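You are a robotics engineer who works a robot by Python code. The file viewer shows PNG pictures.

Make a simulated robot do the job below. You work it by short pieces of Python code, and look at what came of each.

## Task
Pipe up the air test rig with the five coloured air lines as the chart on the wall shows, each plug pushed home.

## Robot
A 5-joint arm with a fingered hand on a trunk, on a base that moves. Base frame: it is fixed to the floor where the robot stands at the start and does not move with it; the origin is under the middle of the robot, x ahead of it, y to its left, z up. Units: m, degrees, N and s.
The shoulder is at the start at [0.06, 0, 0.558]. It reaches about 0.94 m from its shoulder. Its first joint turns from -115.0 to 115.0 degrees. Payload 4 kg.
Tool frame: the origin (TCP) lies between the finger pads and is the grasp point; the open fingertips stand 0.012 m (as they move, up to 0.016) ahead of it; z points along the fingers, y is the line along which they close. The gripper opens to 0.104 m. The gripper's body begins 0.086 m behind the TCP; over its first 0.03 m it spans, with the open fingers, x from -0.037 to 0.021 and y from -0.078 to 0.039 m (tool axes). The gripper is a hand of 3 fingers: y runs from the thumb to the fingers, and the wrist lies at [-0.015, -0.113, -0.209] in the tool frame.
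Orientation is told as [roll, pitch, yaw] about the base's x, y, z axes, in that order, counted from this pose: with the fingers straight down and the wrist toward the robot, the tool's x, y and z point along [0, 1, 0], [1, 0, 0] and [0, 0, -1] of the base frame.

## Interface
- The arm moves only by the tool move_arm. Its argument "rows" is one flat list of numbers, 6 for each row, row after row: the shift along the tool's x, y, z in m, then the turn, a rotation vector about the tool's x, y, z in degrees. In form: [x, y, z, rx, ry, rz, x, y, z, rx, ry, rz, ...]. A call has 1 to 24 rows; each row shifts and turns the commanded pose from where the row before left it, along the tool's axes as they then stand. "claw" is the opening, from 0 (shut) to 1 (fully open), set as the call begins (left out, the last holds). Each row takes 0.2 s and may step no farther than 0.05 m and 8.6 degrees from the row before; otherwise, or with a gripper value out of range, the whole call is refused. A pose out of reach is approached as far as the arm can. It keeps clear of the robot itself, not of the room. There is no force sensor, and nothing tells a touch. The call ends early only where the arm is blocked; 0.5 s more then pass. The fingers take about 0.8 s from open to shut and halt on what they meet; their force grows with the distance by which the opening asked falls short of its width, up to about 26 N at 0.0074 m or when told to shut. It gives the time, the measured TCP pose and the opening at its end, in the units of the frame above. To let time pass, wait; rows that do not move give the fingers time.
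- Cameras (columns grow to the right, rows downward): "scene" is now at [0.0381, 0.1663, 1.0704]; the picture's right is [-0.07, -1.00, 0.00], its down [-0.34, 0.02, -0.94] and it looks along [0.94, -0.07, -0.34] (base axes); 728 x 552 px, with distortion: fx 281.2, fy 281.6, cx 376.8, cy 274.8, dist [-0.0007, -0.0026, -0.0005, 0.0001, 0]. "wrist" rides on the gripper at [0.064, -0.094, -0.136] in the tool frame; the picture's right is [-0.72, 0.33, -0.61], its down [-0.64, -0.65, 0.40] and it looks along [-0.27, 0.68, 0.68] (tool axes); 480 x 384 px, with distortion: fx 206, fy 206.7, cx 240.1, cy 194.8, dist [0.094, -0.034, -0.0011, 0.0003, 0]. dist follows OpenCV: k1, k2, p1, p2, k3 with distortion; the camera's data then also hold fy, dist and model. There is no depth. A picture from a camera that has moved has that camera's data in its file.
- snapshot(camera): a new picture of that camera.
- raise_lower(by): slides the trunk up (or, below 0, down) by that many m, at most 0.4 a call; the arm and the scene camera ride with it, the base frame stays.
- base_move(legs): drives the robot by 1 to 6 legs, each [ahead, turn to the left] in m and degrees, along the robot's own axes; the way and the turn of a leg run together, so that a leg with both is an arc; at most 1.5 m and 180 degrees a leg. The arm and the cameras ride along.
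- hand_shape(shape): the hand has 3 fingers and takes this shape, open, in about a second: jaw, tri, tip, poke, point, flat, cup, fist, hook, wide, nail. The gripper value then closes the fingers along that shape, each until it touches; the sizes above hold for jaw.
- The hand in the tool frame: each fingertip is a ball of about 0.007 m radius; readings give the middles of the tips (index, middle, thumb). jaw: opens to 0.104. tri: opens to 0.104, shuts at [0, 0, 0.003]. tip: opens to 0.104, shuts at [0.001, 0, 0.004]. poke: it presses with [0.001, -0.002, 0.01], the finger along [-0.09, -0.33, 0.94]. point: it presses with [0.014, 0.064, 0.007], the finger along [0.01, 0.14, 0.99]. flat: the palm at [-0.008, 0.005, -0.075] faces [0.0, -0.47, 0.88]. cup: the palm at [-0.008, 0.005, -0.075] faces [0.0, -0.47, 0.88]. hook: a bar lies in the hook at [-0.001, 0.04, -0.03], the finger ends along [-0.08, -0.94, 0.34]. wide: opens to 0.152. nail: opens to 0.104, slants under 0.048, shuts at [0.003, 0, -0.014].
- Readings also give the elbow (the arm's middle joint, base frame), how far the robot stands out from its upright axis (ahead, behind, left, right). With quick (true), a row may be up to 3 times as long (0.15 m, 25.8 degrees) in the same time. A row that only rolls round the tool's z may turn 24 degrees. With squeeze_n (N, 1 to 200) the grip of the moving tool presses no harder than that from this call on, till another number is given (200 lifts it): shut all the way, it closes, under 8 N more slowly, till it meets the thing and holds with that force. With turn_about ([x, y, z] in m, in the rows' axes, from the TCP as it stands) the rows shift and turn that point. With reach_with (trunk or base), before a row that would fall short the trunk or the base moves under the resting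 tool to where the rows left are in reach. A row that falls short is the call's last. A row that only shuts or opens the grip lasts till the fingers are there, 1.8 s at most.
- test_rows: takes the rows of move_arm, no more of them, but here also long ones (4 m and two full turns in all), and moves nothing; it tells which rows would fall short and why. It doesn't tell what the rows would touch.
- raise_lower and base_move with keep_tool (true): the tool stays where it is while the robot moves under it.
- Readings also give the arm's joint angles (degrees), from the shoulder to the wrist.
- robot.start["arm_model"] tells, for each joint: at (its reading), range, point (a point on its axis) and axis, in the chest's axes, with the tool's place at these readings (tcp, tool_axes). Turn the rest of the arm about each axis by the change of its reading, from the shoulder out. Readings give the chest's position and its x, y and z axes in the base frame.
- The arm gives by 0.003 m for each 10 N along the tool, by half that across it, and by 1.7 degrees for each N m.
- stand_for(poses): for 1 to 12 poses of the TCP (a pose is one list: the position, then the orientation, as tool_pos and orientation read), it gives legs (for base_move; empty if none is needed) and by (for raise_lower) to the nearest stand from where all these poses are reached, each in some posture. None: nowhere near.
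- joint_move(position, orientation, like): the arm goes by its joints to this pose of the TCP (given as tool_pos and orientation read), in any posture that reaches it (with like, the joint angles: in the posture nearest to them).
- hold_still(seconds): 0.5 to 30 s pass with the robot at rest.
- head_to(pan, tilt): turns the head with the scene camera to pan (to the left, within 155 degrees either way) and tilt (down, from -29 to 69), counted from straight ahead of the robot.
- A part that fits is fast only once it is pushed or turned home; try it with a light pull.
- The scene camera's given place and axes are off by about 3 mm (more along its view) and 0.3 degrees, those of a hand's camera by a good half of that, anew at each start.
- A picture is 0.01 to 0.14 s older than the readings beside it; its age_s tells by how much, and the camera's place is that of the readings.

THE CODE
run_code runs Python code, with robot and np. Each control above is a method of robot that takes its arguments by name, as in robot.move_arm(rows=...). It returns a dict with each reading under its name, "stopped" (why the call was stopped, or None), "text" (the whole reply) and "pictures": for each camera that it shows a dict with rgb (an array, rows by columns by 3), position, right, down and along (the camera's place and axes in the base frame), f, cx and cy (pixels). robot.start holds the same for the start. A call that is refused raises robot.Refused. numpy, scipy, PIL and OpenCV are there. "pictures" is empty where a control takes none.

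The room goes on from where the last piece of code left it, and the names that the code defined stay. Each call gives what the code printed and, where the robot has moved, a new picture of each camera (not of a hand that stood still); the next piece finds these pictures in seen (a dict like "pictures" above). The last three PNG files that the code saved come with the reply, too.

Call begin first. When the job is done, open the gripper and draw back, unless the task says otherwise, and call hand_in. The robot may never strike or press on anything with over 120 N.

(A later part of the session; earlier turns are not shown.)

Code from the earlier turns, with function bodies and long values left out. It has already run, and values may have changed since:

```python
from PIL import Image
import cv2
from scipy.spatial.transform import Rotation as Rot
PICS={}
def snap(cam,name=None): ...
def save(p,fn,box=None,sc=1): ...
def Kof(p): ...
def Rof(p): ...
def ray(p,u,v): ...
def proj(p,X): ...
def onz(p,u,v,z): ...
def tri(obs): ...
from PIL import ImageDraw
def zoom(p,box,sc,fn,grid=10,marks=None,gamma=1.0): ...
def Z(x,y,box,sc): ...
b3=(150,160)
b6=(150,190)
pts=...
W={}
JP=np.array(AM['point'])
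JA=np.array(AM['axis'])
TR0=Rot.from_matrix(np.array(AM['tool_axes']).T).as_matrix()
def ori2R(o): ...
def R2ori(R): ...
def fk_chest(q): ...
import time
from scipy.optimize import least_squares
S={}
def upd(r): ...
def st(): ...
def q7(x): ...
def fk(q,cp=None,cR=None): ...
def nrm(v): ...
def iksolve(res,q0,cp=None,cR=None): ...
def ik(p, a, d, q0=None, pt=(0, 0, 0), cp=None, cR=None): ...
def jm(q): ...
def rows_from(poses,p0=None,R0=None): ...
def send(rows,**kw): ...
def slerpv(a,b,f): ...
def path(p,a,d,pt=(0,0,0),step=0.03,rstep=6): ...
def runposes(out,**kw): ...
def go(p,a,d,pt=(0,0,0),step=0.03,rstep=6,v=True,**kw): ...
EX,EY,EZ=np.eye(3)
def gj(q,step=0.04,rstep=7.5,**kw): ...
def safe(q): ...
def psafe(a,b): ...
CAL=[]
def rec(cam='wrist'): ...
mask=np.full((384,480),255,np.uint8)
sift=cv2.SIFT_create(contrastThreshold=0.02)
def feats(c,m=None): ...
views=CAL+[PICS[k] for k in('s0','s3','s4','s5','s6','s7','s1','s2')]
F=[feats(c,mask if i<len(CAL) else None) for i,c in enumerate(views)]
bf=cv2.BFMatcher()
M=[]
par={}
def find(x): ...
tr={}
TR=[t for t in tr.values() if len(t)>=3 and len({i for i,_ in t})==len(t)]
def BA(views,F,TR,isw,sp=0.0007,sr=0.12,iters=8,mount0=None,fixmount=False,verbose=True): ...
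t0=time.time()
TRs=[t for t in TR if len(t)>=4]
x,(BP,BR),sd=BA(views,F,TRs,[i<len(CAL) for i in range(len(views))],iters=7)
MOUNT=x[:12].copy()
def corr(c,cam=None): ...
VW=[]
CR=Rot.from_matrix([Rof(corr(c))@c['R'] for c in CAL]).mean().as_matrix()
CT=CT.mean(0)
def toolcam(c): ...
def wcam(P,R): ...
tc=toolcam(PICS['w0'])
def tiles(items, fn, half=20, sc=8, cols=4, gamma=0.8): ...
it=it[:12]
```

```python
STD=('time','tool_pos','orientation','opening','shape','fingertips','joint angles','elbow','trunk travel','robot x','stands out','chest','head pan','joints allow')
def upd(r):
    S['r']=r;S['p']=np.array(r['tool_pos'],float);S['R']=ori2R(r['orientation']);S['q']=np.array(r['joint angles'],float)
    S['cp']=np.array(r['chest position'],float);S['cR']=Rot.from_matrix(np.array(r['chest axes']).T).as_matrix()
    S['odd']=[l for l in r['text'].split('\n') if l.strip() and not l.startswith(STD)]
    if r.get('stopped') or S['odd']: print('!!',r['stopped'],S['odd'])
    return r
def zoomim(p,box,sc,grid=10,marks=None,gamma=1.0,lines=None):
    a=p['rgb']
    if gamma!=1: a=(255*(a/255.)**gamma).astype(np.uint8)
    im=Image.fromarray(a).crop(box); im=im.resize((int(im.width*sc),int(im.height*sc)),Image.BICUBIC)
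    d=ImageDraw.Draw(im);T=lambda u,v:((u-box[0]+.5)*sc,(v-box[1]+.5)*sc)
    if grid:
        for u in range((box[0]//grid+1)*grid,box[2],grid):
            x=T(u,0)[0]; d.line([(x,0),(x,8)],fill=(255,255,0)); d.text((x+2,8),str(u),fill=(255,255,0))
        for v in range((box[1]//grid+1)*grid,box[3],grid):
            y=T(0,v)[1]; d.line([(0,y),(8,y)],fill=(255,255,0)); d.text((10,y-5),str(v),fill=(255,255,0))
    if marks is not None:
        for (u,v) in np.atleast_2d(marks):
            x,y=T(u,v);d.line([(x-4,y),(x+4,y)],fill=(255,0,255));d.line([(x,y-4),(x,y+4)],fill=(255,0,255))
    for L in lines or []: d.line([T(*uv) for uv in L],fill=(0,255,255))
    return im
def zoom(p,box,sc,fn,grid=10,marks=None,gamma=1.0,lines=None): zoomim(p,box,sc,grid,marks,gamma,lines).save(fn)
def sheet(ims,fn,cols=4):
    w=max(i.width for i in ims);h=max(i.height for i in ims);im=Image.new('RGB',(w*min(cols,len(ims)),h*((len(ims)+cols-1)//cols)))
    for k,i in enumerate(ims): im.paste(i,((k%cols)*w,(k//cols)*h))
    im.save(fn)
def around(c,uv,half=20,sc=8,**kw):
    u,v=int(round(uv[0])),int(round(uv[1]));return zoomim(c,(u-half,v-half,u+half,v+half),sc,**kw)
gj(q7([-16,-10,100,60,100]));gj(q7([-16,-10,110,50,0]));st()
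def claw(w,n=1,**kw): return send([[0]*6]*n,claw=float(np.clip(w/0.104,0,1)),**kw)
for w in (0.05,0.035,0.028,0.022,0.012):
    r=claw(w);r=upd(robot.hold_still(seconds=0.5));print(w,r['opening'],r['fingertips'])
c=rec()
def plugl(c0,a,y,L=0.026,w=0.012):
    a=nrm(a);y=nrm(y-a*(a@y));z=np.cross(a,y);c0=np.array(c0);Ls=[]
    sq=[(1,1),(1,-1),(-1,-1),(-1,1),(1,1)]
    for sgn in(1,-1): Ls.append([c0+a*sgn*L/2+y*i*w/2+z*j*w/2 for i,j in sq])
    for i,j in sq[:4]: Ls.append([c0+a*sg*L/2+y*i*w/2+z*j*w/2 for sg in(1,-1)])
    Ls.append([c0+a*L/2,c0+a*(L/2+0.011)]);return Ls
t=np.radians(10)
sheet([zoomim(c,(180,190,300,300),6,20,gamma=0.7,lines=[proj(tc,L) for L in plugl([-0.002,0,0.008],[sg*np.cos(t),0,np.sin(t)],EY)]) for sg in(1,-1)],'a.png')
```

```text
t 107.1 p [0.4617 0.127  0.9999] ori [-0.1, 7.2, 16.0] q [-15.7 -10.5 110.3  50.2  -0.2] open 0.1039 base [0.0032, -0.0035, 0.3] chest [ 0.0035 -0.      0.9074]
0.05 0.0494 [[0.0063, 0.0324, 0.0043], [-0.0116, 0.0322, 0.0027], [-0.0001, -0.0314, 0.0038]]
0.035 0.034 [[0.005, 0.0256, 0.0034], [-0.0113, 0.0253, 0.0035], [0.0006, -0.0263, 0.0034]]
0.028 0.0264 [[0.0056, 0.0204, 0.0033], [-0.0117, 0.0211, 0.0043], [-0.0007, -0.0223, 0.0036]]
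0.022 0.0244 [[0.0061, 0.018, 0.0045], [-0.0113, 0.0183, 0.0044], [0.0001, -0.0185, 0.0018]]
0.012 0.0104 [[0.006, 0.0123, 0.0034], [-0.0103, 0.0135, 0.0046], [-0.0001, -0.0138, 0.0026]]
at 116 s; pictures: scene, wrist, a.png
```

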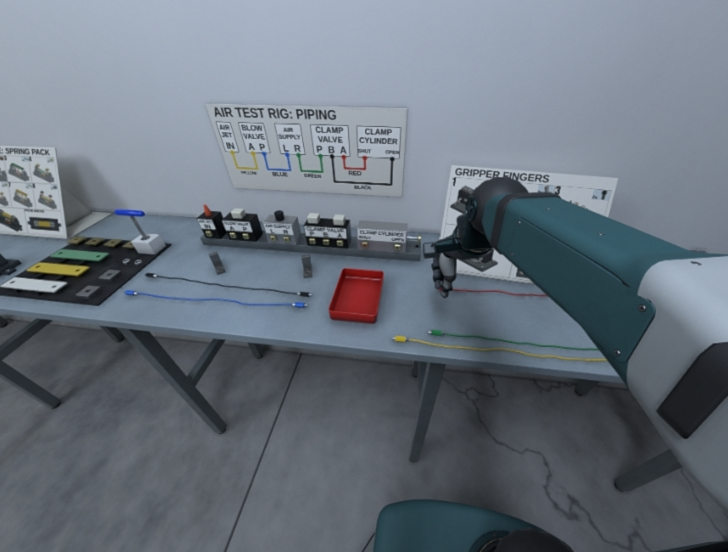

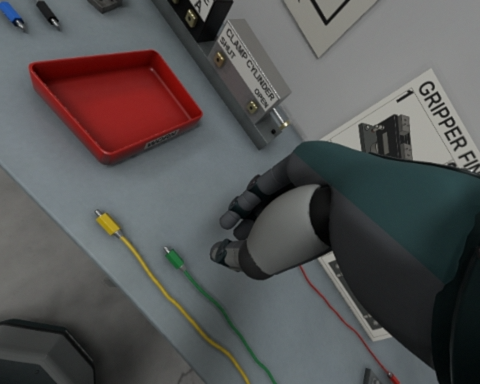

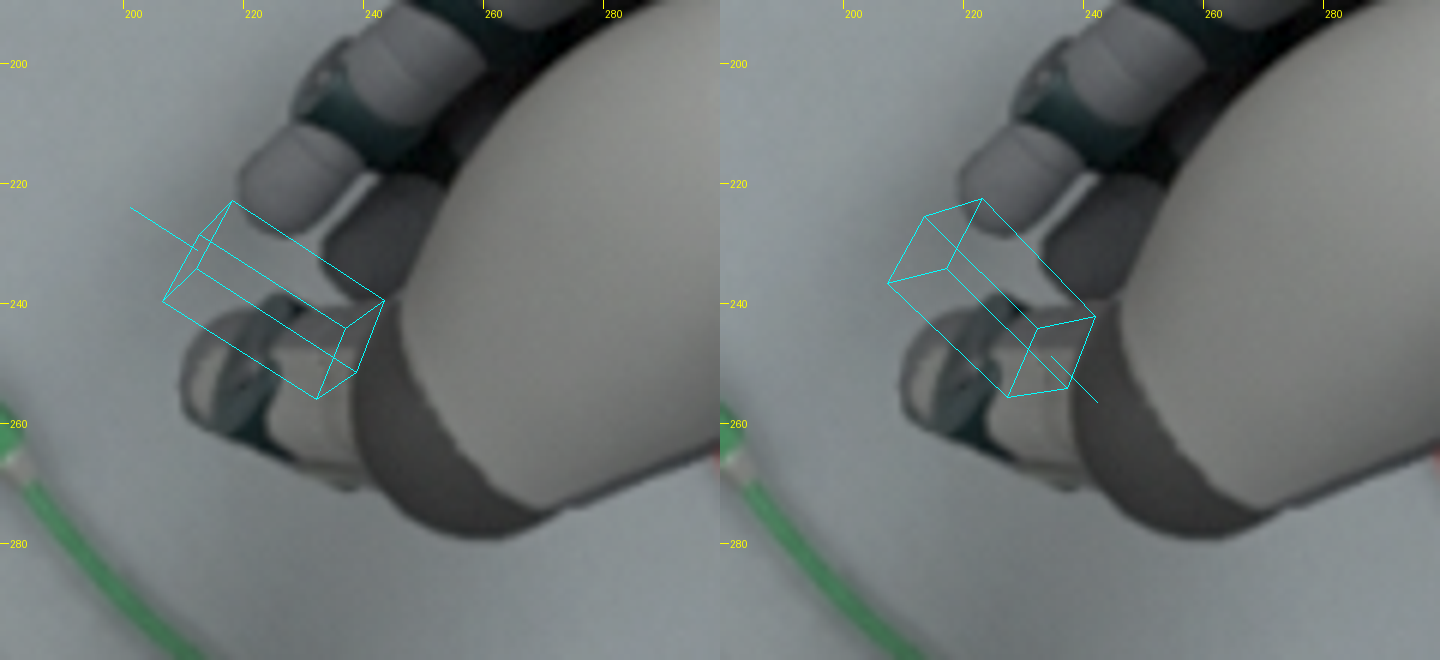

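```python
claw(0.026)
upd(robot.raise_lower(by=0.19))
def hd(): return float(np.degrees(np.arctan2(S['cR'][1,0],S['cR'][0,0])))
upd(robot.base_move(legs=[[0,78]]));st();print(hd())
gj(q7([78,-10,110,60,0]));st()
upd(robot.head_to(pan=-25,tilt=55))
```

```text
t 122.9 p [-0.0336  0.4773  1.1915] ori [0.2, 7.3, 95.3] q [-15.7  -9.4 109.6  50.2  -0.4] open 0.0241 base [0.0008, 0.0006, 79.5] chest [ 0.0081 -0.001   1.0983]
79.29796122311522
t 128.1 p [0.3949 0.0787 1.1801] ori [0.0, 17.0, 1.1] q [ 78.2 -11.1 110.8  60.   -0.2] open 0.0241 base [0.0008, 0.0006, 79.4] chest [ 0.0079 -0.0009  1.0983]
at 130 s; pictures: scene, wrist
```

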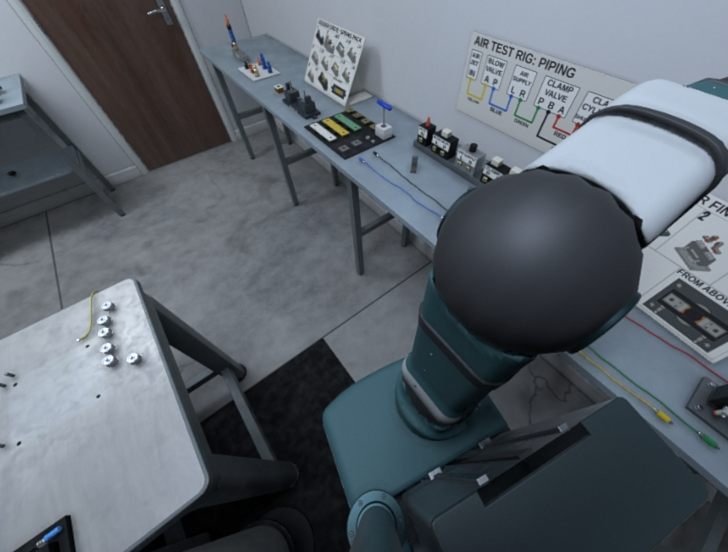

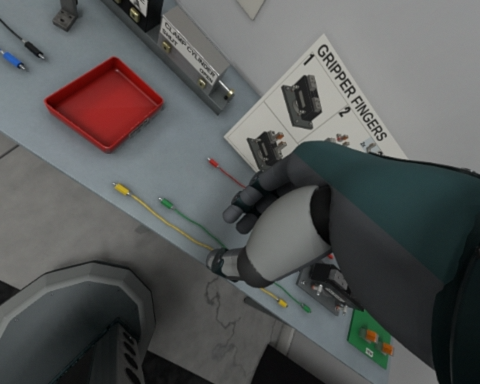

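```python
def buildmap(VW,F,TR):
    X=[];D=[];I=[]
    for t in TR:
        obs=[(VW[i],F[i][1][a]) for i,a in t];P=None
        for rep in range(2):
            A=np.zeros((3,3));b=np.zeros(3)
            for c,n in obs:
                d=nrm(Rof(c).T@np.r_[n,1]);Mx=np.eye(3)-np.outer(d,d)
                w=1 if P is None else (c['f']/np.linalg.norm(P-c['position']))**2
                A+=Mx*w;b+=w*Mx@c['position']
            P=np.linalg.solve(A,b)
        e=[]
        for c,n in obs:
            v=Rof(c)@(P-c['position']);e.append(np.linalg.norm(v[:2]/v[2]-n)*c['f'])
        sdv=0.25/np.sqrt(np.linalg.eigvalsh(A)[0])
        if max(e)<0.8 and sdv<0.0012 and P[0]>0.64:
            for i,a in t: D.append(F[i][2][a]);I.append(len(X))
            X.append(P)
    return np.array(X),np.array(D),np.array(I)
MAP=buildmap(VW,F,TR);print(len(MAP[0]))
maskc=np.full((384,480),255,np.uint8)
cv2.fillPoly(maskc,[np.array([[200,225],[235,185],[295,135],[380,145],[480,165],[480,384],[420,384],[325,265],[260,288],[200,270]])],0)
def localize(c,gate=10,sp=0.004,sr=0.5,v=True):
    c=corr(c);w=c['rgb'].shape[1]==480
    uv,n,d,sz=feats(c,maskc if w else None);X,D,I=MAP
    ms=bf.knnMatch(d,D,k=3);pc=(X-c['position'])@Rof(c).T;pn=pc[:,:2]/pc[:,2:];A=[];B=[]
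    for k,mm in enumerate(ms):
        for m in mm:
            j=I[m.trainIdx]
            if m.distance<260 and pc[j,2]>0.05 and np.linalg.norm(pn[j]-n[k])*c['f']<gate and sz[k]<12: A.append(X[j]);B.append(n[k]);break
    if len(A)<6:
        print('loc: few matches',len(A));return c
    A=np.array(A);B=np.array(B);R0=Rof(c);P0=c['position']
    def rp(x):
        q=(A-P0-x[:3])@(R0@Rot.from_rotvec(x[3:]).as_matrix().T).T;return (q[:,:2]/q[:,2:]-B)*c['f']
    x=np.zeros(6);sig=np.r_[[sp]*3,[np.radians(sr)]*3]
    for it in range(10):
        e=np.linalg.norm(rp(x),axis=1);w=1/(1+(e/max(0.5,6*0.6**it))**2)
        res=lambda x:np.r_[(rp(x)*w[:,None]).ravel()/0.4,x/sig]
        r0=res(x);J=np.array([(res(x+1e-6*np.eye(6)[k])-r0)/1e-6 for k in range(6)]).T;x=x-np.linalg.solve(J.T@J,J.T@r0)
    c=dict(c);c['position']=P0+x[:3];c['right'],c['down'],c['along']=R0@Rot.from_rotvec(x[3:]).as_matrix().T
    C=np.linalg.inv(J.T@J);c['cov']=C;c['dx']=x;c['ninl']=int((e<0.8).sum())
    if v: print('loc n',len(A),'inl',c['ninl'],'d mm',(1000*x[:3]).round(1),'deg',np.degrees(x[3:]).round(2),'sd',(1000*np.sqrt(np.diag(C)[:3])).round(1))
    return c
localize(rec());localize(rec('scene'))
upd(robot.base_move(legs=[[0.25,0],[0,13]]));st();print(hd())
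gj(q7([90,0,100,60,0]))
upd(robot.hold_still(seconds=0.5))
c=localize(rec());localize(rec('scene'));st()
```

```text
644
loc n 94 inl 80 d mm [ 1.  -0.2  0.5] deg [0.1  0.18 0.01] sd [1.6 1.7 1.9]
loc n 78 inl 69 d mm [0.8 0.1 0. ] deg [ 0.   -0.03 -0.05] sd [2.  2.7 2.8]
t 132.3 p [0.411  0.4235 1.18  ] ori [0.0, 17.1, 14.9] q [ 78.3 -10.9 110.5  60.1  -0.2] open 0.0241 base [0.0481, 0.2511, 92.7] chest [0.052  0.2521 1.0986]
93.00374857489288
loc n 41 inl 31 d mm [ 1.   0.  -0.5] deg [0.08 0.14 0.07] sd [1.3 1.1 1.6]
loc n 8 inl 4 d mm [ 0.2 -0.1  0.2] deg [ 0.03 -0.07 -0.06] sd [3.8 3.7 3.7]
t 134.0 p [0.4879 0.3458 1.1769] ori [-0.3, 17.4, 2.9] q [ 90.5  -0.4 100.3  60.   -0.5] open 0.0241 base [0.0481, 0.2511, 92.6] chest [0.0521 0.252  1.0986]
at 134 s; pictures: scene, wrist
```

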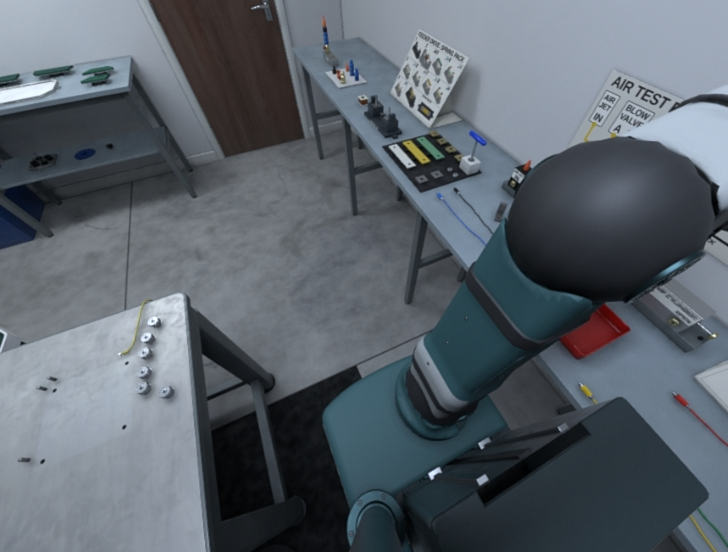

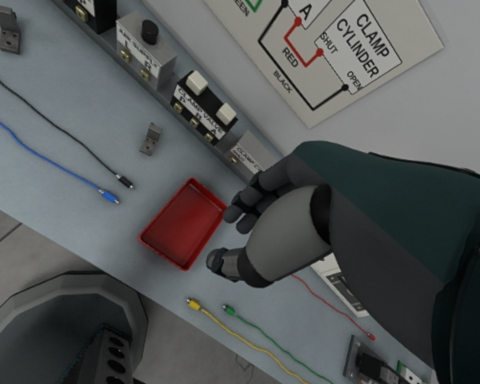

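```python
RA=nrm(TR0.T@JA[6])
def ikroll(p,sump,roll,q0=None):
    # TCP at p, with sum of pitches and roll joint given
    q0=S['q'] if q0 is None else q0
    f=lambda x:fk(q7([x[0],x[1],x[2],sump-x[1]-x[2],roll]))[0]-np.array(p)
    o=least_squares(f,np.clip(q0[[0,1,3]],[-111,-17,3],[111,154,146]),bounds=([-112,-18,2],[112,155,147]))
    x=o.x;return q7([x[0],x[1],x[2],sump-x[1]-x[2],roll]),np.linalg.norm(o.fun)
def hold(t=0.5): return upd(robot.hold_still(seconds=t))
SUR=[]
def survey(y):
    ims=[]
    for (px,dy,pz,sp,ro) in [(0.61,-0.05,0.95,143,0),(0.62,0.03,0.95,150,45),(0.62,-0.04,0.945,170,80),(0.63,0.06,0.945,172,95),(0.60,0.08,0.96,130,20)]:
        q,e=ikroll([px-0.06*(y+dy-0.45),y+dy,pz],sp,ro)
        assert e<1e-3,(q,e)
        gj(q);hold();c=rec();SUR.append(c);ims.append(Image.fromarray(c['rgb']))
    return ims
ims=survey(0.31)
sheet(ims,'a.png',3);st()
```

```text
t 146.9 p [0.6039 0.3903 0.9611] ori [16.2, -10.5, -11.6] q [ 87.7  21.1 122.7 -14.   20.9] open 0.0242 base [0.0481, 0.2511, 92.6] chest [0.0521 0.2521 1.0986]
at 147 s; pictures: scene, wrist, a.png
```

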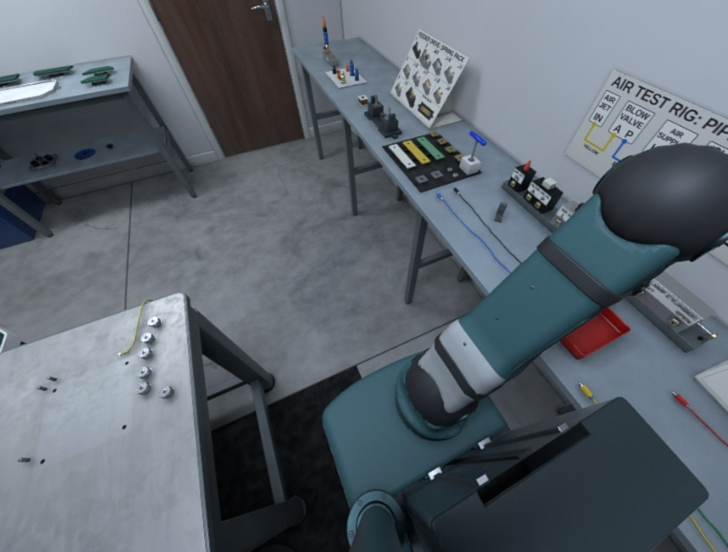

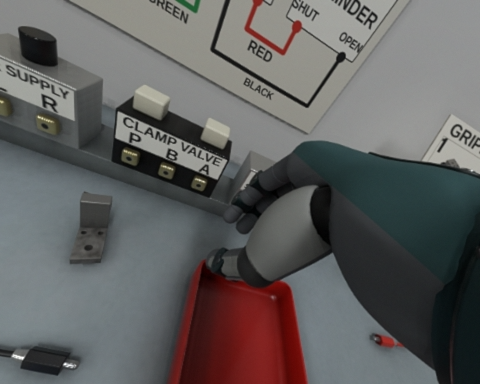

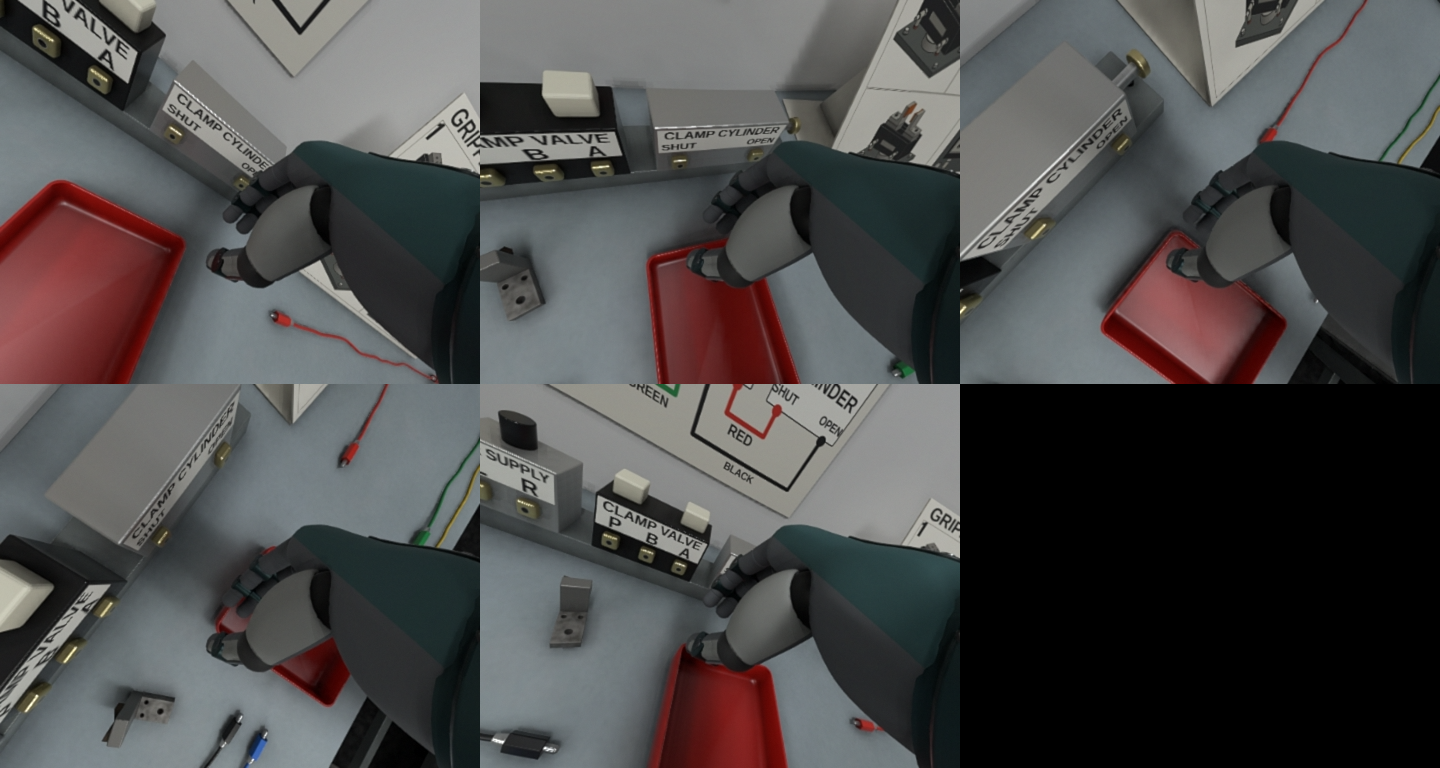

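```python
sheet([around(SUR[4],(92,230),45,6,gamma=0.7),around(SUR[3],(135,330),45,6,gamma=0.7),around(SUR[1],(35,283),45,6,gamma=0.7)],'a.png')
PORTS=['IN','bA','bP','L','R','cP','cB','cA','SHUT','OPEN']
ims=[]
for c in SUR:
    c=corr(c)
    for k in PORTS:
        uv=proj(c,W[k])
        if (W[k]-c['position'])@c['along']>0.05 and 20<uv[0]<460 and 20<uv[1]<364 and maskc[int(uv[1]),int(uv[0])]: ims.append(around(c,uv,22,7,marks=uv,gamma=0.7))
sheet(ims,'b.png',5)
```

```text
at 147 s; pictures: a.png, b.png
```

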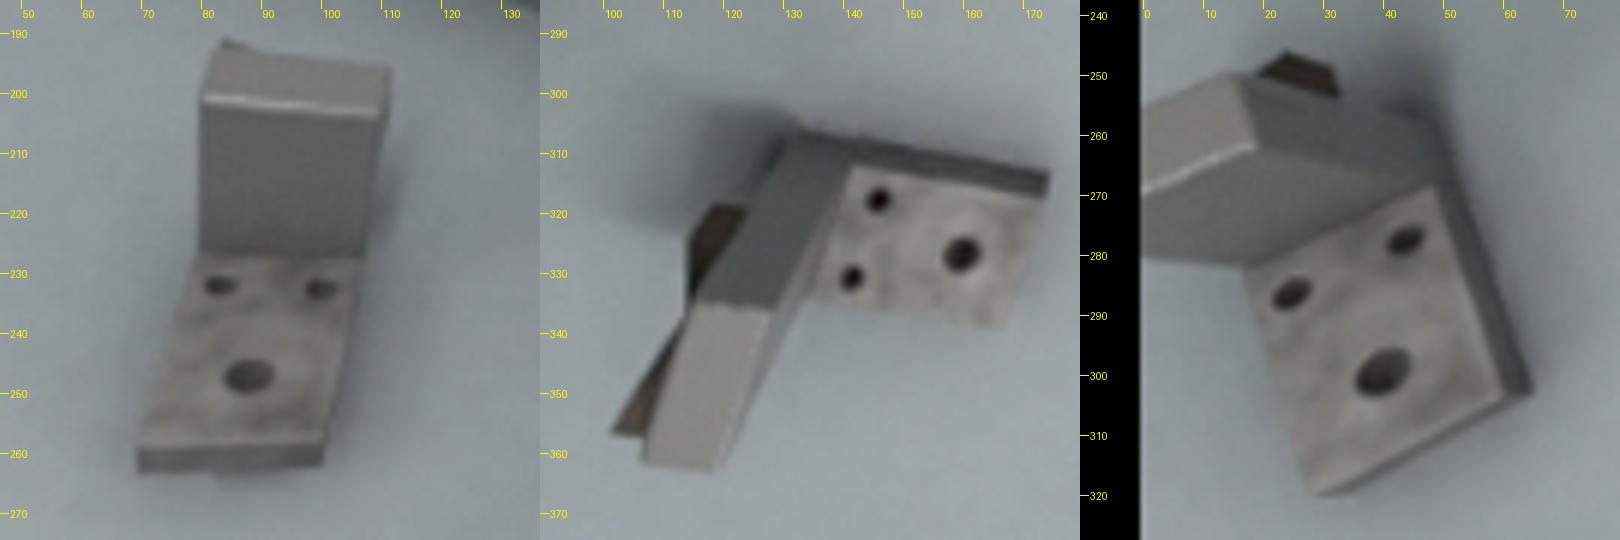

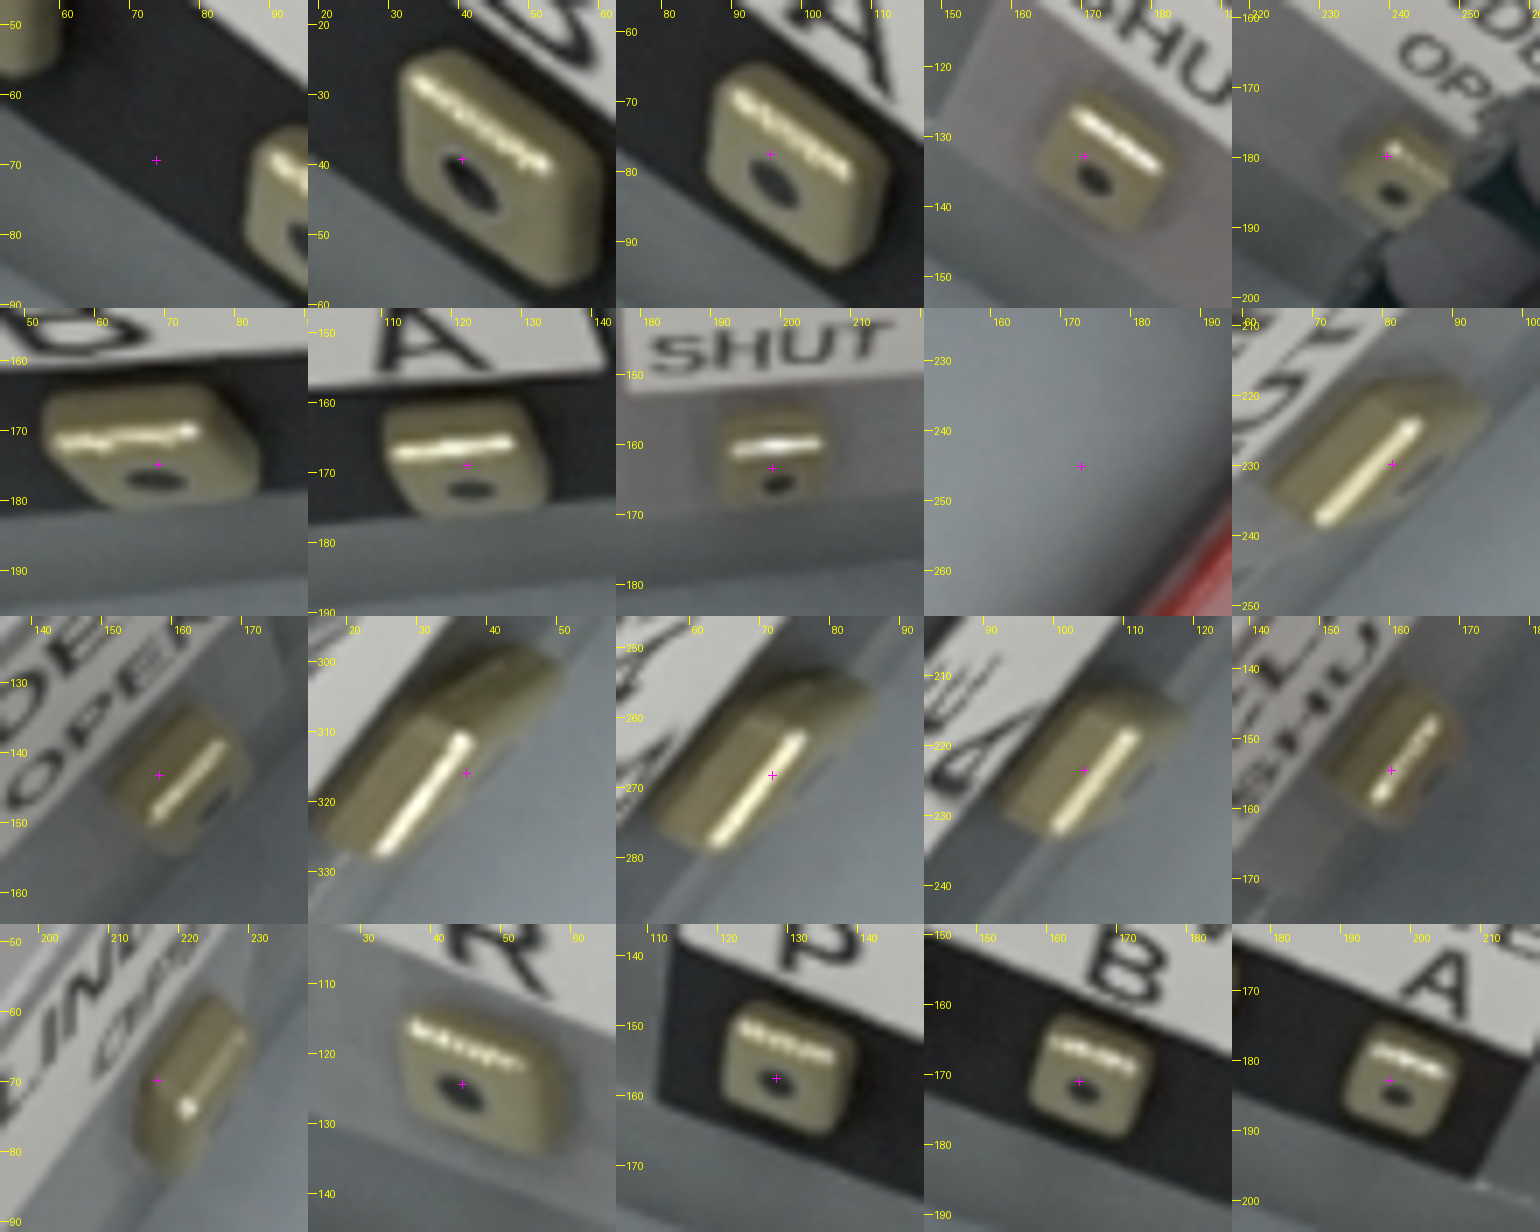

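```python
def drive(d,turn=0,**kw):
    r=upd(robot.base_move(legs=[[float(d),float(turn)]],**kw));return r
def shoulder(): return S['cp']+S['cR']@JP[1]
gj(ikroll([0.55,0.31,1.0],150,20)[0])
drive(0.22);print(shoulder(),hd())
ims=survey(0.53)
gj(ikroll([0.55,0.53,1.0],150,20)[0])
drive(0.23);print(shoulder(),hd())
ims+=survey(0.76)
sheet(ims,'a.png',4);st()
```

```text
!! None ["out of reach, approached as far as the arm can: row 1 (row 1: the arm can't take that pose from this posture; short by 0.025 m and 5.0 degrees)"]
[0.0375 0.533  1.0971] 93.1300492324773
[0.0254 0.7607 1.0973] 93.45689999013685
t 178.3 p [0.5761 0.8396 0.9629] ori [16.1, -10.3, -11.7] q [ 88.3  20.6 122.9 -13.5  20.9] open 0.0242 base [0.0199, 0.7066, 93.5] chest [0.0281 0.7041 1.0975]
at 178 s; pictures: scene, wrist, a.png
```

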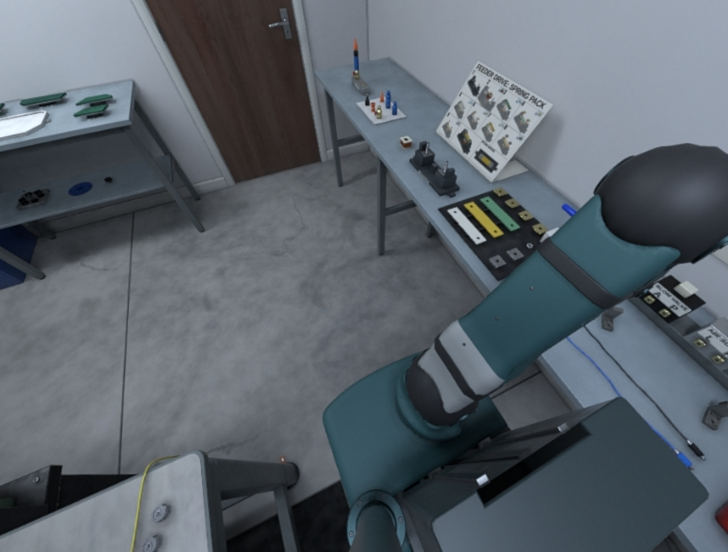

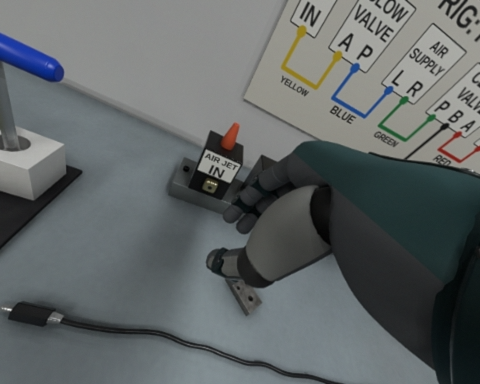

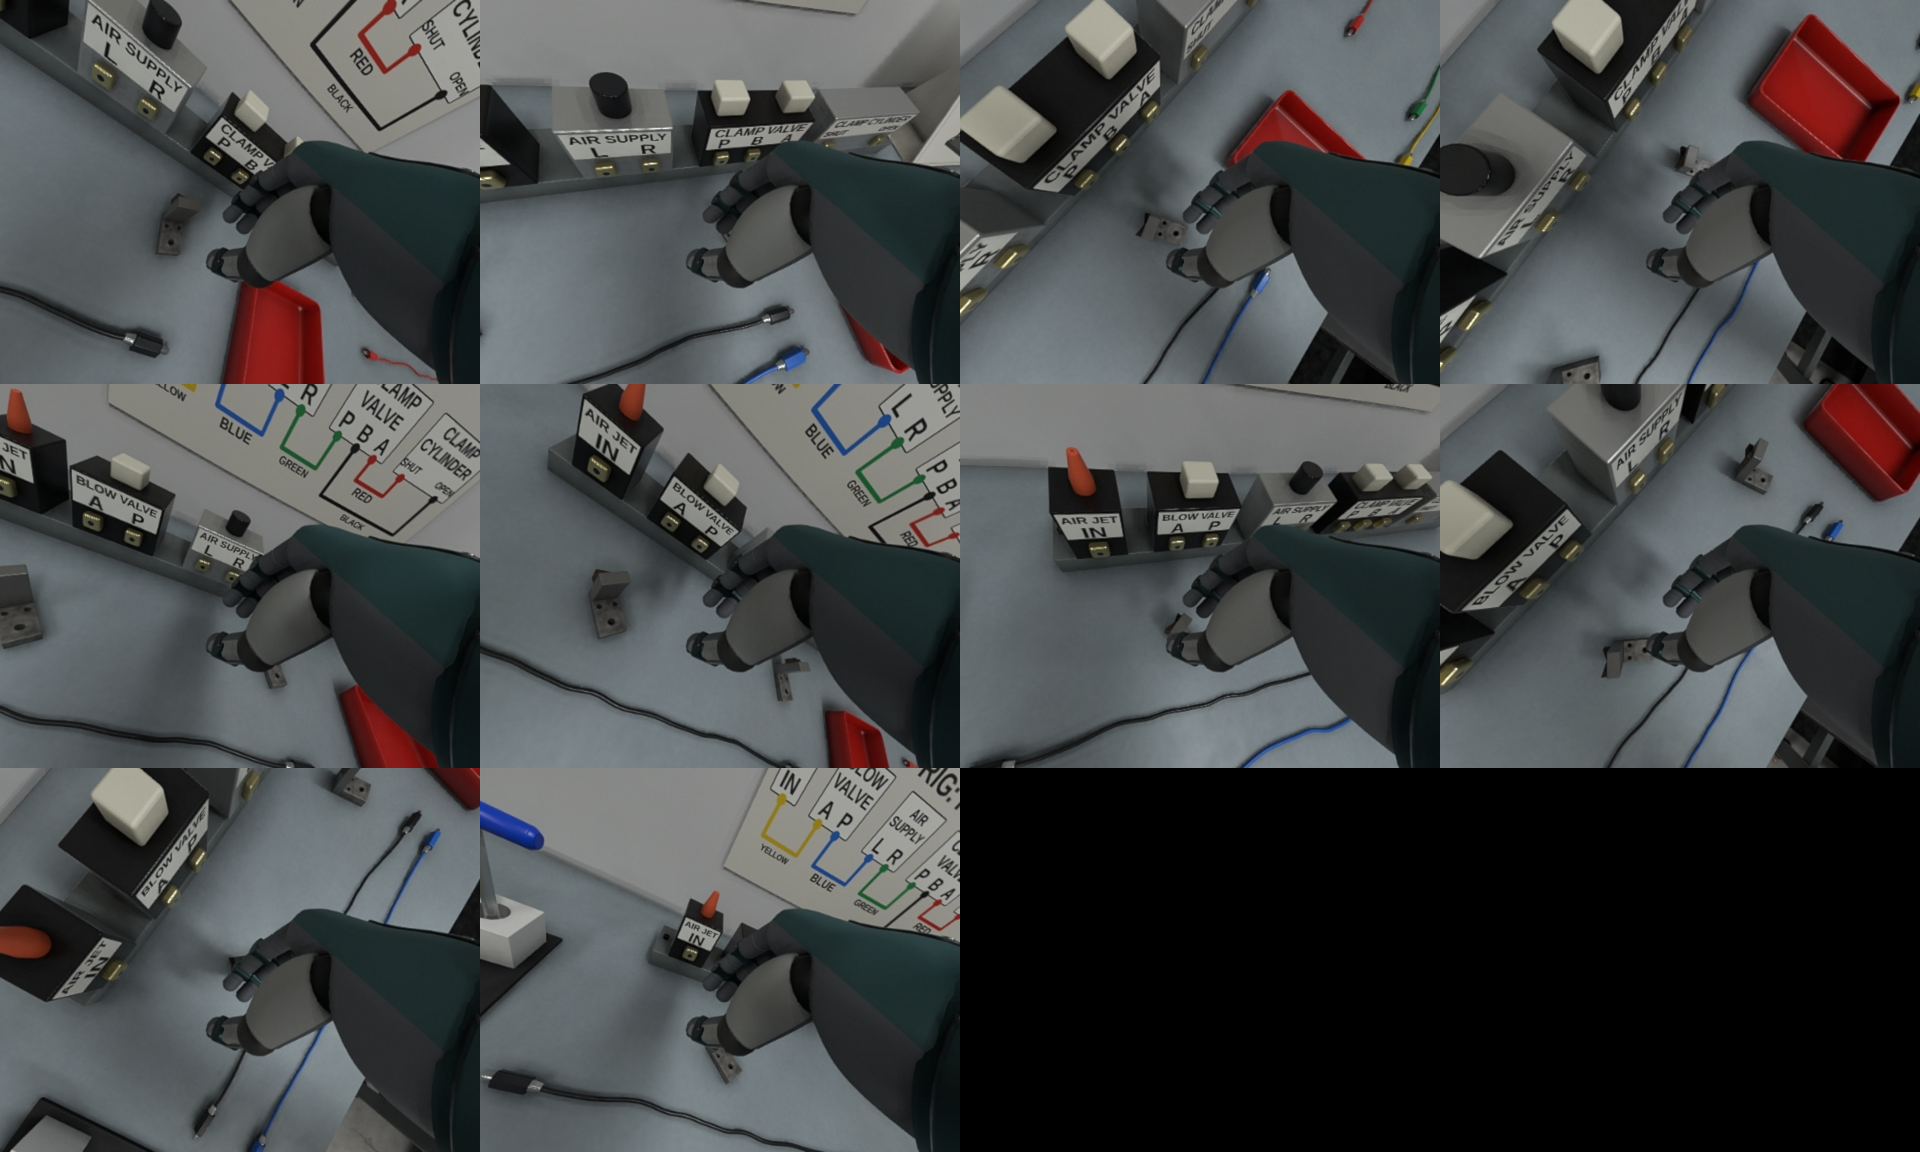

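```python
P,R,pts_=fk(S['q']);rw=R@RA;lat=nrm(np.cross([0,0,1],pts_[3]-pts_[1]));off=nrm(np.cross(rw,lat));offt=S['R'].T@off
for a in (-4,-2,-1,-0.5,0.5,1,2,4):
    r=robot.test_rows(rows=[0,0,0]+[float(x) for x in offt*a]);print(a,r['text'][:300])
NY=np.radians(3.4);NN=np.array([np.cos(NY),np.sin(NY),0]);TT=np.array([-np.sin(NY),np.cos(NY),0])
def rectify(c,O,e1,e2,half,res):
    g=np.arange(-half,half+1e-9,res);U,V=np.meshgrid(g,g);X=O+U.reshape(-1,1)*e1+V.reshape(-1,1)*e2
    uv=proj(c,X).astype(np.float32);return cv2.remap(c['rgb'],uv[:,0].reshape(U.shape),uv[:,1].reshape(U.shape),cv2.INTER_CUBIC),g
def findhole(c,O):
    im,g=rectify(c,O,-TT,-EZ,0.012,0.0002);I=im.astype(float).mean(2)
    s=cv2.GaussianBlur(I,(0,0),7)-cv2.GaussianBlur(I,(0,0),18)
    U,V=np.meshgrid(g,g);s[U**2+V**2>0.0045**2]=1e9;i,j=np.unravel_index(s.argmin(),s.shape);u,v=g[j],g[i]
    for _ in range(4):
        rr=np.hypot(U-u,V-v);bg=np.percentile(I[(rr>0.0036)&(rr<0.0048)],30);w=np.clip(bg*0.85-I,0,None)*(rr<0.004)
        if w.sum()==0: return None,im
        u,v=(w*U).sum()/w.sum(),(w*V).sum()/w.sum()
    X=O-TT*u-EZ*v;cv2.circle(im,(int(round((u+0.012)/0.0002)),int(round((v+0.012)/0.0002))),13,(255,0,255),1)
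    return X,im
ALL=[corr(c) for c in SUR]+VW[:18]
HO=[];ims=[]
for i,c in enumerate(ALL):
    for k in PORTS:
        O=W[k]+[-0.0015,0,-0.0012];v=O-c['position'];uv=proj(c,O)
        if nrm(v)@c['along']>0.55 and nrm(v)@NN>0.42 and np.linalg.norm(v)<0.36 and 10<uv[0]<470 and 10<uv[1]<374 and (maskc if i<len(SUR) else mask)[int(uv[1]),int(uv[0])]:
            X,im=findhole(c,O)
            if X is not None:
                HO.append((i,k,proj(c,X)));im=Image.fromarray(im);ImageDraw.Draw(im).text((2,2),f'{len(HO)-1} {i} {k}');ims.append(im)
sheet(ims,'a.png',12)
```

```text
-4 every row is in reach
fingertips at the last pose, as now bent (base frame): [[0.597, 0.841, 0.965], [0.594, 0.825, 0.961], [0.557, 0.845, 0.957]]
-2 every row is in reach
fingertips at the last pose, as now bent (base frame): [[0.597, 0.842, 0.965], [0.595, 0.825, 0.961], [0.557, 0.844, 0.957]]
-1 every row is in reach
fingertips at the last pose, as now bent (base frame): [[0.597, 0.842, 0.965], [0.595, 0.826, 0.961], [0.557, 0.844, 0.957]]
-0.5 every row is in reach
fingertips at the last pose, as now bent (base frame): [[0.597, 0.842, 0.965], [0.595, 0.826, 0.961], [0.557, 0.844, 0.957]]
0.5 every row is in reach
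fingertips at the last pose, as now bent (base frame): [[0.597, 0.842, 0.965], [0.595, 0.826, 0.96], [0.556, 0.844, 0.957]]
1 every row is in reach
fingertips at the last pose, as now bent (base frame): [[0.597, 0.842, 0.965], [0.595, 0.826, 0.96], [0.556, 0.844, 0.957]]
2 would fall short: row 1 (row 1: the arm can't take that pose from this posture; short by 0.002 m and 3.0 degrees; no clear posture reaches the last pose from here; with reach_with the robot looks for a place from which the rows are in reach)
fingertips at the last pose, as now bent (base frame): [[0
4 would fall short: row 1 (row 1: the arm can't take that pose from this posture; short by 0.002 m and 5.0 degrees; no clear posture reaches the last pose from here; it does with the tool turned by [-1.0, -14.0, -5.0] degrees about the base axes; with reach_with the robot looks for a place from which
at 178 s; pictures: scene, wrist, a.png
```

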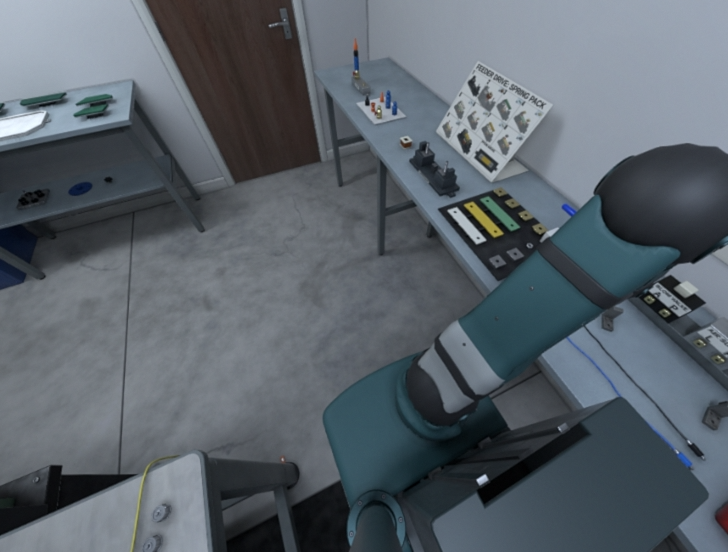

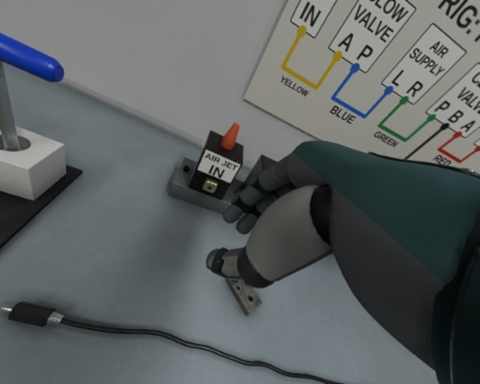

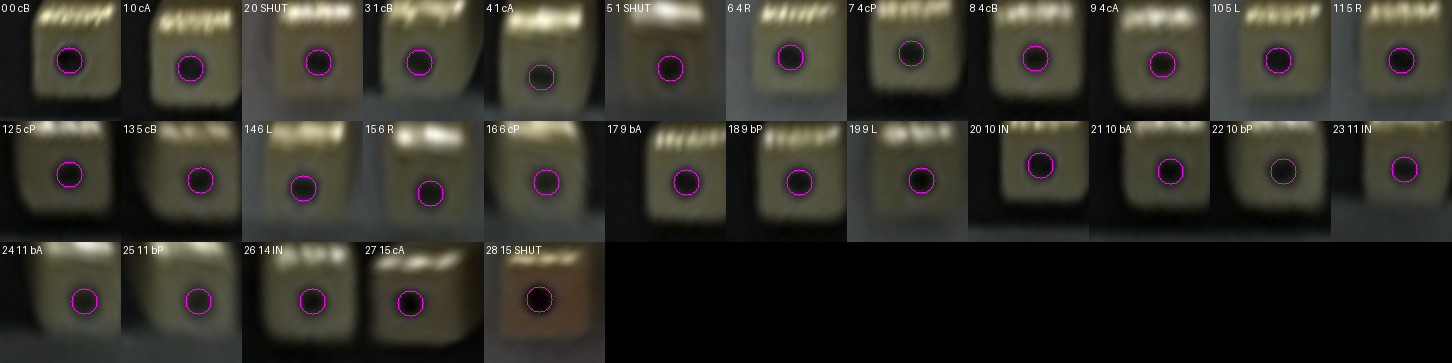

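```python
views2=views+SUR
F2=F+[feats(c,maskc) for c in SUR]
isw2=[c['rgb'].shape[1]==480 for c in views2]
def matchall(views,F,pairs):
    M=[]
    for i,j in pairs:
        oi,oj=views[i]['position'],views[j]['position']
        if np.linalg.norm(oi-oj)<0.04: continue
        Ri,Rj=Rof(views[i]),Rof(views[j])
        for m,n in bf.knnMatch(F[i][2],F[j][2],k=2):
            if m.distance<0.78*n.distance and F[i][3][m.queryIdx]<12 and F[j][3][m.trainIdx]<12:
                di=nrm(Ri.T@np.r_[F[i][1][m.queryIdx],1]);dj=nrm(Rj.T@np.r_[F[j][1][m.trainIdx],1])
                t=np.linalg.lstsq(np.c_[di,-dj],oj-oi,rcond=None)[0]
                Xi,Xj=oi+t[0]*di,oj+t[1]*dj
                if t.min()>0.08 and np.linalg.norm(Xi-Xj)<0.003 and 0.55<Xi[0]<0.98 and 0.84<Xi[2]<1.35 and -0.5<Xi[1]<1.2: M.append((i,m.queryIdx,j,m.trainIdx))
    return M
cv_=[corr(c) for c in views2]
M2=matchall(cv_,F2,[(i,j) for i in range(len(cv_)) for j in range(i+1,len(cv_))])
def tracks(M,mn=3):
    par={}
    def find(x):
        while par.setdefault(x,x)!=x: x=par[x]
        return x
    for i,a,j,b in M: par[find((i,a))]=find((j,b))
    tr={}
    for x in list(par): tr.setdefault(find(x),[]).append(x)
    out=[]
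    for t in tr.values():
        cnt=np.bincount([i for i,_ in t]);t=[o for o in t if cnt[o[0]]==1]
        if len(t)>=mn: out.append(t)
    return out
TR2=tracks(M2);print(len(TR2),np.bincount([i for t in TR2 for i,_ in t]))
F3=[list(f) for f in F2];HT={k:[] for k in PORTS}
for i,k,uv in HO:
    vi=len(views)+i if i<len(SUR) else i-len(SUR);c=views2[vi]
    n=cv2.undistortPoints(np.array([[uv]]),Kof(c),np.array(c['dist'],float))[0,0]
    F3[vi][1]=np.vstack([F3[vi][1],n]);HT[k].append((vi,len(F3[vi][1])-1))
TRb=[t for t in TR2 if len(t)>=4 or sum(i>=len(views) for i,_ in t)>=2]+[t for t in HT.values() if len(t)>=2]*4
x2,(BP2,BR2),sd=BA(views2,F3,TRb,isw2,sp=0.0005,sr=0.08,iters=6,mount0=MOUNT)
print((x2[12:].reshape(-1,6)*([1000]*3+[57.3]*3))[len(views):].round(2))
VW2=[]
for i,v in enumerate(views2):
    c=dict(v);c['position']=BP2[i];c['right'],c['down'],c['along']=BR2[i];c['corr']=True;VW2.append(c)
for k in PORTS:
    obs=[(VW2[len(views)+i if i<len(SUR) else i-len(SUR)],*uv) for i,kk,uv in HO if kk==k]
    if len(obs)>1: print(k,*tri(obs))
```

```text
3046 [ 486  620  638  446  252  358  625  599  225  491  508  231  556  719  569  325  569  315 1010 1088 1009  785  979  507  645  487  157  173   35   31  273
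  183   55   31   22  234  143   55   21   34  146]
0 0.508 [2.66 1.42 5.23] [-0.077  0.011 -0.068] [ 1.47 -1.11 -8.28] [-0.032  0.048  0.081]
1 0.231 [2.68 1.44 5.2 ] [-0.077  0.008 -0.066] [ 1.46 -1.12 -8.34] [-0.033  0.051  0.077]
2 0.217 [2.69 1.42 5.21] [-0.081  0.002 -0.066] [ 1.43 -1.17 -8.34] [-0.037  0.053  0.075]
3 0.206 [2.7  1.38 5.25] [-0.087 -0.003 -0.067] [ 1.46 -1.19 -8.27] [-0.038  0.051  0.074]
4 0.193 [2.7  1.34 5.29] [-0.092 -0.005 -0.067] [ 1.5  -1.19 -8.19] [-0.038  0.048  0.073]
5 0.184 [2.69 1.33 5.31] [-0.094 -0.006 -0.068] [ 1.5  -1.19 -8.16] [-0.038  0.048  0.073]
[[-1.11 -0.32 -0.88  0.06 -0.11  0.03]
 [ 0.88  0.46 -0.06 -0.06  0.1   0.03]
 [ 0.23  0.66  0.68 -0.09  0.03 -0.01]
 [-0.    0.31 -0.44 -0.05 -0.01 -0.02]
 [-0.21  0.18  0.12 -0.   -0.03 -0.02]
 [-0.3  -0.49  0.97  0.01 -0.16  0.01]
 [ 0.57 -0.44  0.15  0.03  0.04  0.  ]
 [ 0.08 -0.79 -0.13  0.06  0.    0.03]
 [ 0.16 -0.02  0.15 -0.    0.02  0.01]
 [-0.37 -0.17 -0.07  0.   -0.04  0.07]
 [-0.68  0.94  0.35 -0.04 -0.03 -0.05]
 [-0.16  0.41 -0.23 -0.04 -0.01 -0.02]
 [ 0.35 -0.32 -0.23  0.03  0.05  0.03]
 [-0.67  0.43 -0.36 -0.04 -0.07 -0.  ]
 [ 0.27 -0.27  0.13  0.05  0.03 -0.04]]
IN [0.6973 0.8583 0.9046] [0.0001, 0.0, 0.0001]
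bA [0.7012 0.7756 0.9046] [0.0, 0.0001, 0.0]
bP [0.7033 0.7316 0.9046] [0.0001, 0.0, 0.0]
L [0.7068 0.6408 0.9053] [0.0001, 0.0002, 0.0001]
R [0.7093 0.5971 0.9048] [0.0001, 0.0001, 0.0]
cP [0.7134 0.5132 0.9047] [0.0, 0.0001, 0.0001]
cB [0.7154 0.4692 0.9049] [0.0001, 0.0, 0.0001, 0.0]
cA [0.7174 0.4253 0.905 ] [0.0001, 0.0, 0.0001, 0.0001]
SHUT [0.7209 0.3474 0.9051] [0.0001, 0.0, 0.0]
at 178 s; pictures: none, as the robot has not moved
```

```python
MOUNT=x2[:12].copy();MAP=buildmap(VW2,F2,TR2);print(len(MAP[0]))
wv=[c for c in CAL+SUR];CT=np.mean([c['R'].T@(corr(c)['position']-c['P']) for c in wv],0);CR=Rot.from_matrix([Rof(corr(c))@c['R'] for c in wv]).mean().as_matrix();print(CT);tc=toolcam(PICS['w0'])
PT={}
for k in PORTS[:-1]:
    PT[k]=tri([(VW2[len(views)+i if i<len(SUR) else i-len(SUR)],*uv) for i,kk,uv in HO if kk==k])[0]
ys=np.array([v[1] for v in PT.values()]);xs=np.array([v[0] for v in PT.values()]);co=np.polyfit(ys,xs,1);print(co,np.degrees(np.arctan(-co[0])),1000*(xs-np.polyval(co,ys)))
NY=np.arctan(-co[0]);NN=np.array([np.cos(NY),np.sin(NY),0]);TT=np.array([-np.sin(NY),np.cos(NY),0])
for k in PT: PT[k]=np.array([np.polyval(co,PT[k][1]),PT[k][1],0.9049])
PT['OPEN']=np.array([np.polyval(co,0.2474),0.2474,0.9049])
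SV=VW2[len(views):]
b4=(47,185);b3_=(90,285);b1=(-10,238)
for nm,a,b,c_ in [('bighole',(248,377),(422,255),(302,372)),('h1',(220,285),(312,277),(211,294)),('h2',(321,290),(338,200),(325,240)),('topFL',(202,98),(178,468),None),('topFR',(380,115),(235,310),(175,147)),('topBR',(390,68),(158,300),(157,72)),('footR_bot',(322,465),(508,172),(453,392)),('footR_top',(325,440),(505,198),(425,395)),('padL',(223,40),(72,433),None)]:
    obs=[(SV[4],*Z(*a,b4,6)),(SV[3],*Z(*b,b3_,6))]+([(SV[1],*Z(*c_,b1,6))] if c_ else [])
    print(nm,*tri(obs))
def topview(c,z,x0,x1,y0,y1,res=0.001,marks=None,grid=0.05,gamma=0.8,lines=None):
    ys=np.arange(y1,y0,-res);xs=np.arange(x1,x0,-res);Y,X=np.meshgrid(ys,xs);P=np.c_[X.ravel(),Y.ravel(),np.full(X.size,z)]
    pc=(P-c['position'])@Rof(c).T;bad=(pc[:,2]<0.02)|(np.hypot(pc[:,0],pc[:,1])>1.75*pc[:,2])
    uv=proj(c,P).astype(np.float32);uv[bad]=-9
    a=cv2.remap(c['rgb'],uv[:,0].reshape(X.shape),uv[:,1].reshape(X.shape),cv2.INTER_CUBIC);a=(255*(a/255.)**gamma).astype(np.uint8)
    im=Image.fromarray(a);d=ImageDraw.Draw(im)
    for y in np.arange(np.ceil(y0/grid)*grid,y1,grid): u=(y1-y)/res;d.line([(u,0),(u,8)],fill='yellow');d.text((u+2,8),'%.2f'%y,fill='yellow')
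    for x in np.arange(np.ceil(x0/grid)*grid,x1,grid): v=(x1-x)/res;d.line([(0,v),(8,v)],fill='yellow');d.text((10,v-5),'%.2f'%x,fill='yellow')
    for m in (marks if marks is not None else []):
        u,v=(y1-m[1])/res,(x1-m[0])/res;d.line([(u-4,v),(u+4,v)],fill=(255,0,255));d.line([(u,v-4),(u,v+4)],fill=(255,0,255))
    for L in lines or []: d.line([((y1-m[1])/res,(x1-m[0])/res) for m in L],fill=(0,255,255))
    return im
sheet([topview(SV[3],0.905,0.58,0.76,0.38,0.60,0.0004,marks=list(PT.values()),grid=0.02),topview(SV[7],0.905,0.58,0.76,0.38,0.60,0.0004,marks=list(PT.values()),grid=0.02),topview(SV[8],0.905,0.58,0.76,0.46,0.68,0.0004,marks=list(PT.values()),grid=0.02),topview(SV[12],0.897,0.56,0.74,0.66,0.88,0.0004,marks=list(PT.values()),grid=0.02)],'a.png',2)
```

```text
1130
[ 0.0601 -0.0898 -0.1327]
[-0.0464  0.7371] 2.657674035532186 [ 0.0036  0.1483  0.1702 -0.5233 -0.0875  0.1651  0.1209  0.0329 -0.0302]
bighole [0.6174 0.4999 0.8592] [0.0001, 0.0001, 0.0002]
h1 [0.6314 0.5127 0.859 ] [0.0001, 0.0002, 0.0002]
h2 [0.6362 0.4996 0.859 ] [0.0002, 0.0, 0.0001]
topFL [0.6366 0.5188 0.8989] [0.0001, 0.0001]
topFR [0.6442 0.4974 0.8992] [0.0002, 0.0004, 0.0003]
topBR [0.6546 0.5012 0.8991] [0.0001, 0.0001, 0.0001]
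footR_bot [0.6111 0.4847 0.85  ] [0.0002, 0.0002, 0.0003]
footR_top [0.6108 0.4845 0.8589] [0.0001, 0.0001, 0.0002]
padL [0.6521 0.5251 0.8946] [0.0001, 0.0001]
at 178 s; pictures: a.png
```

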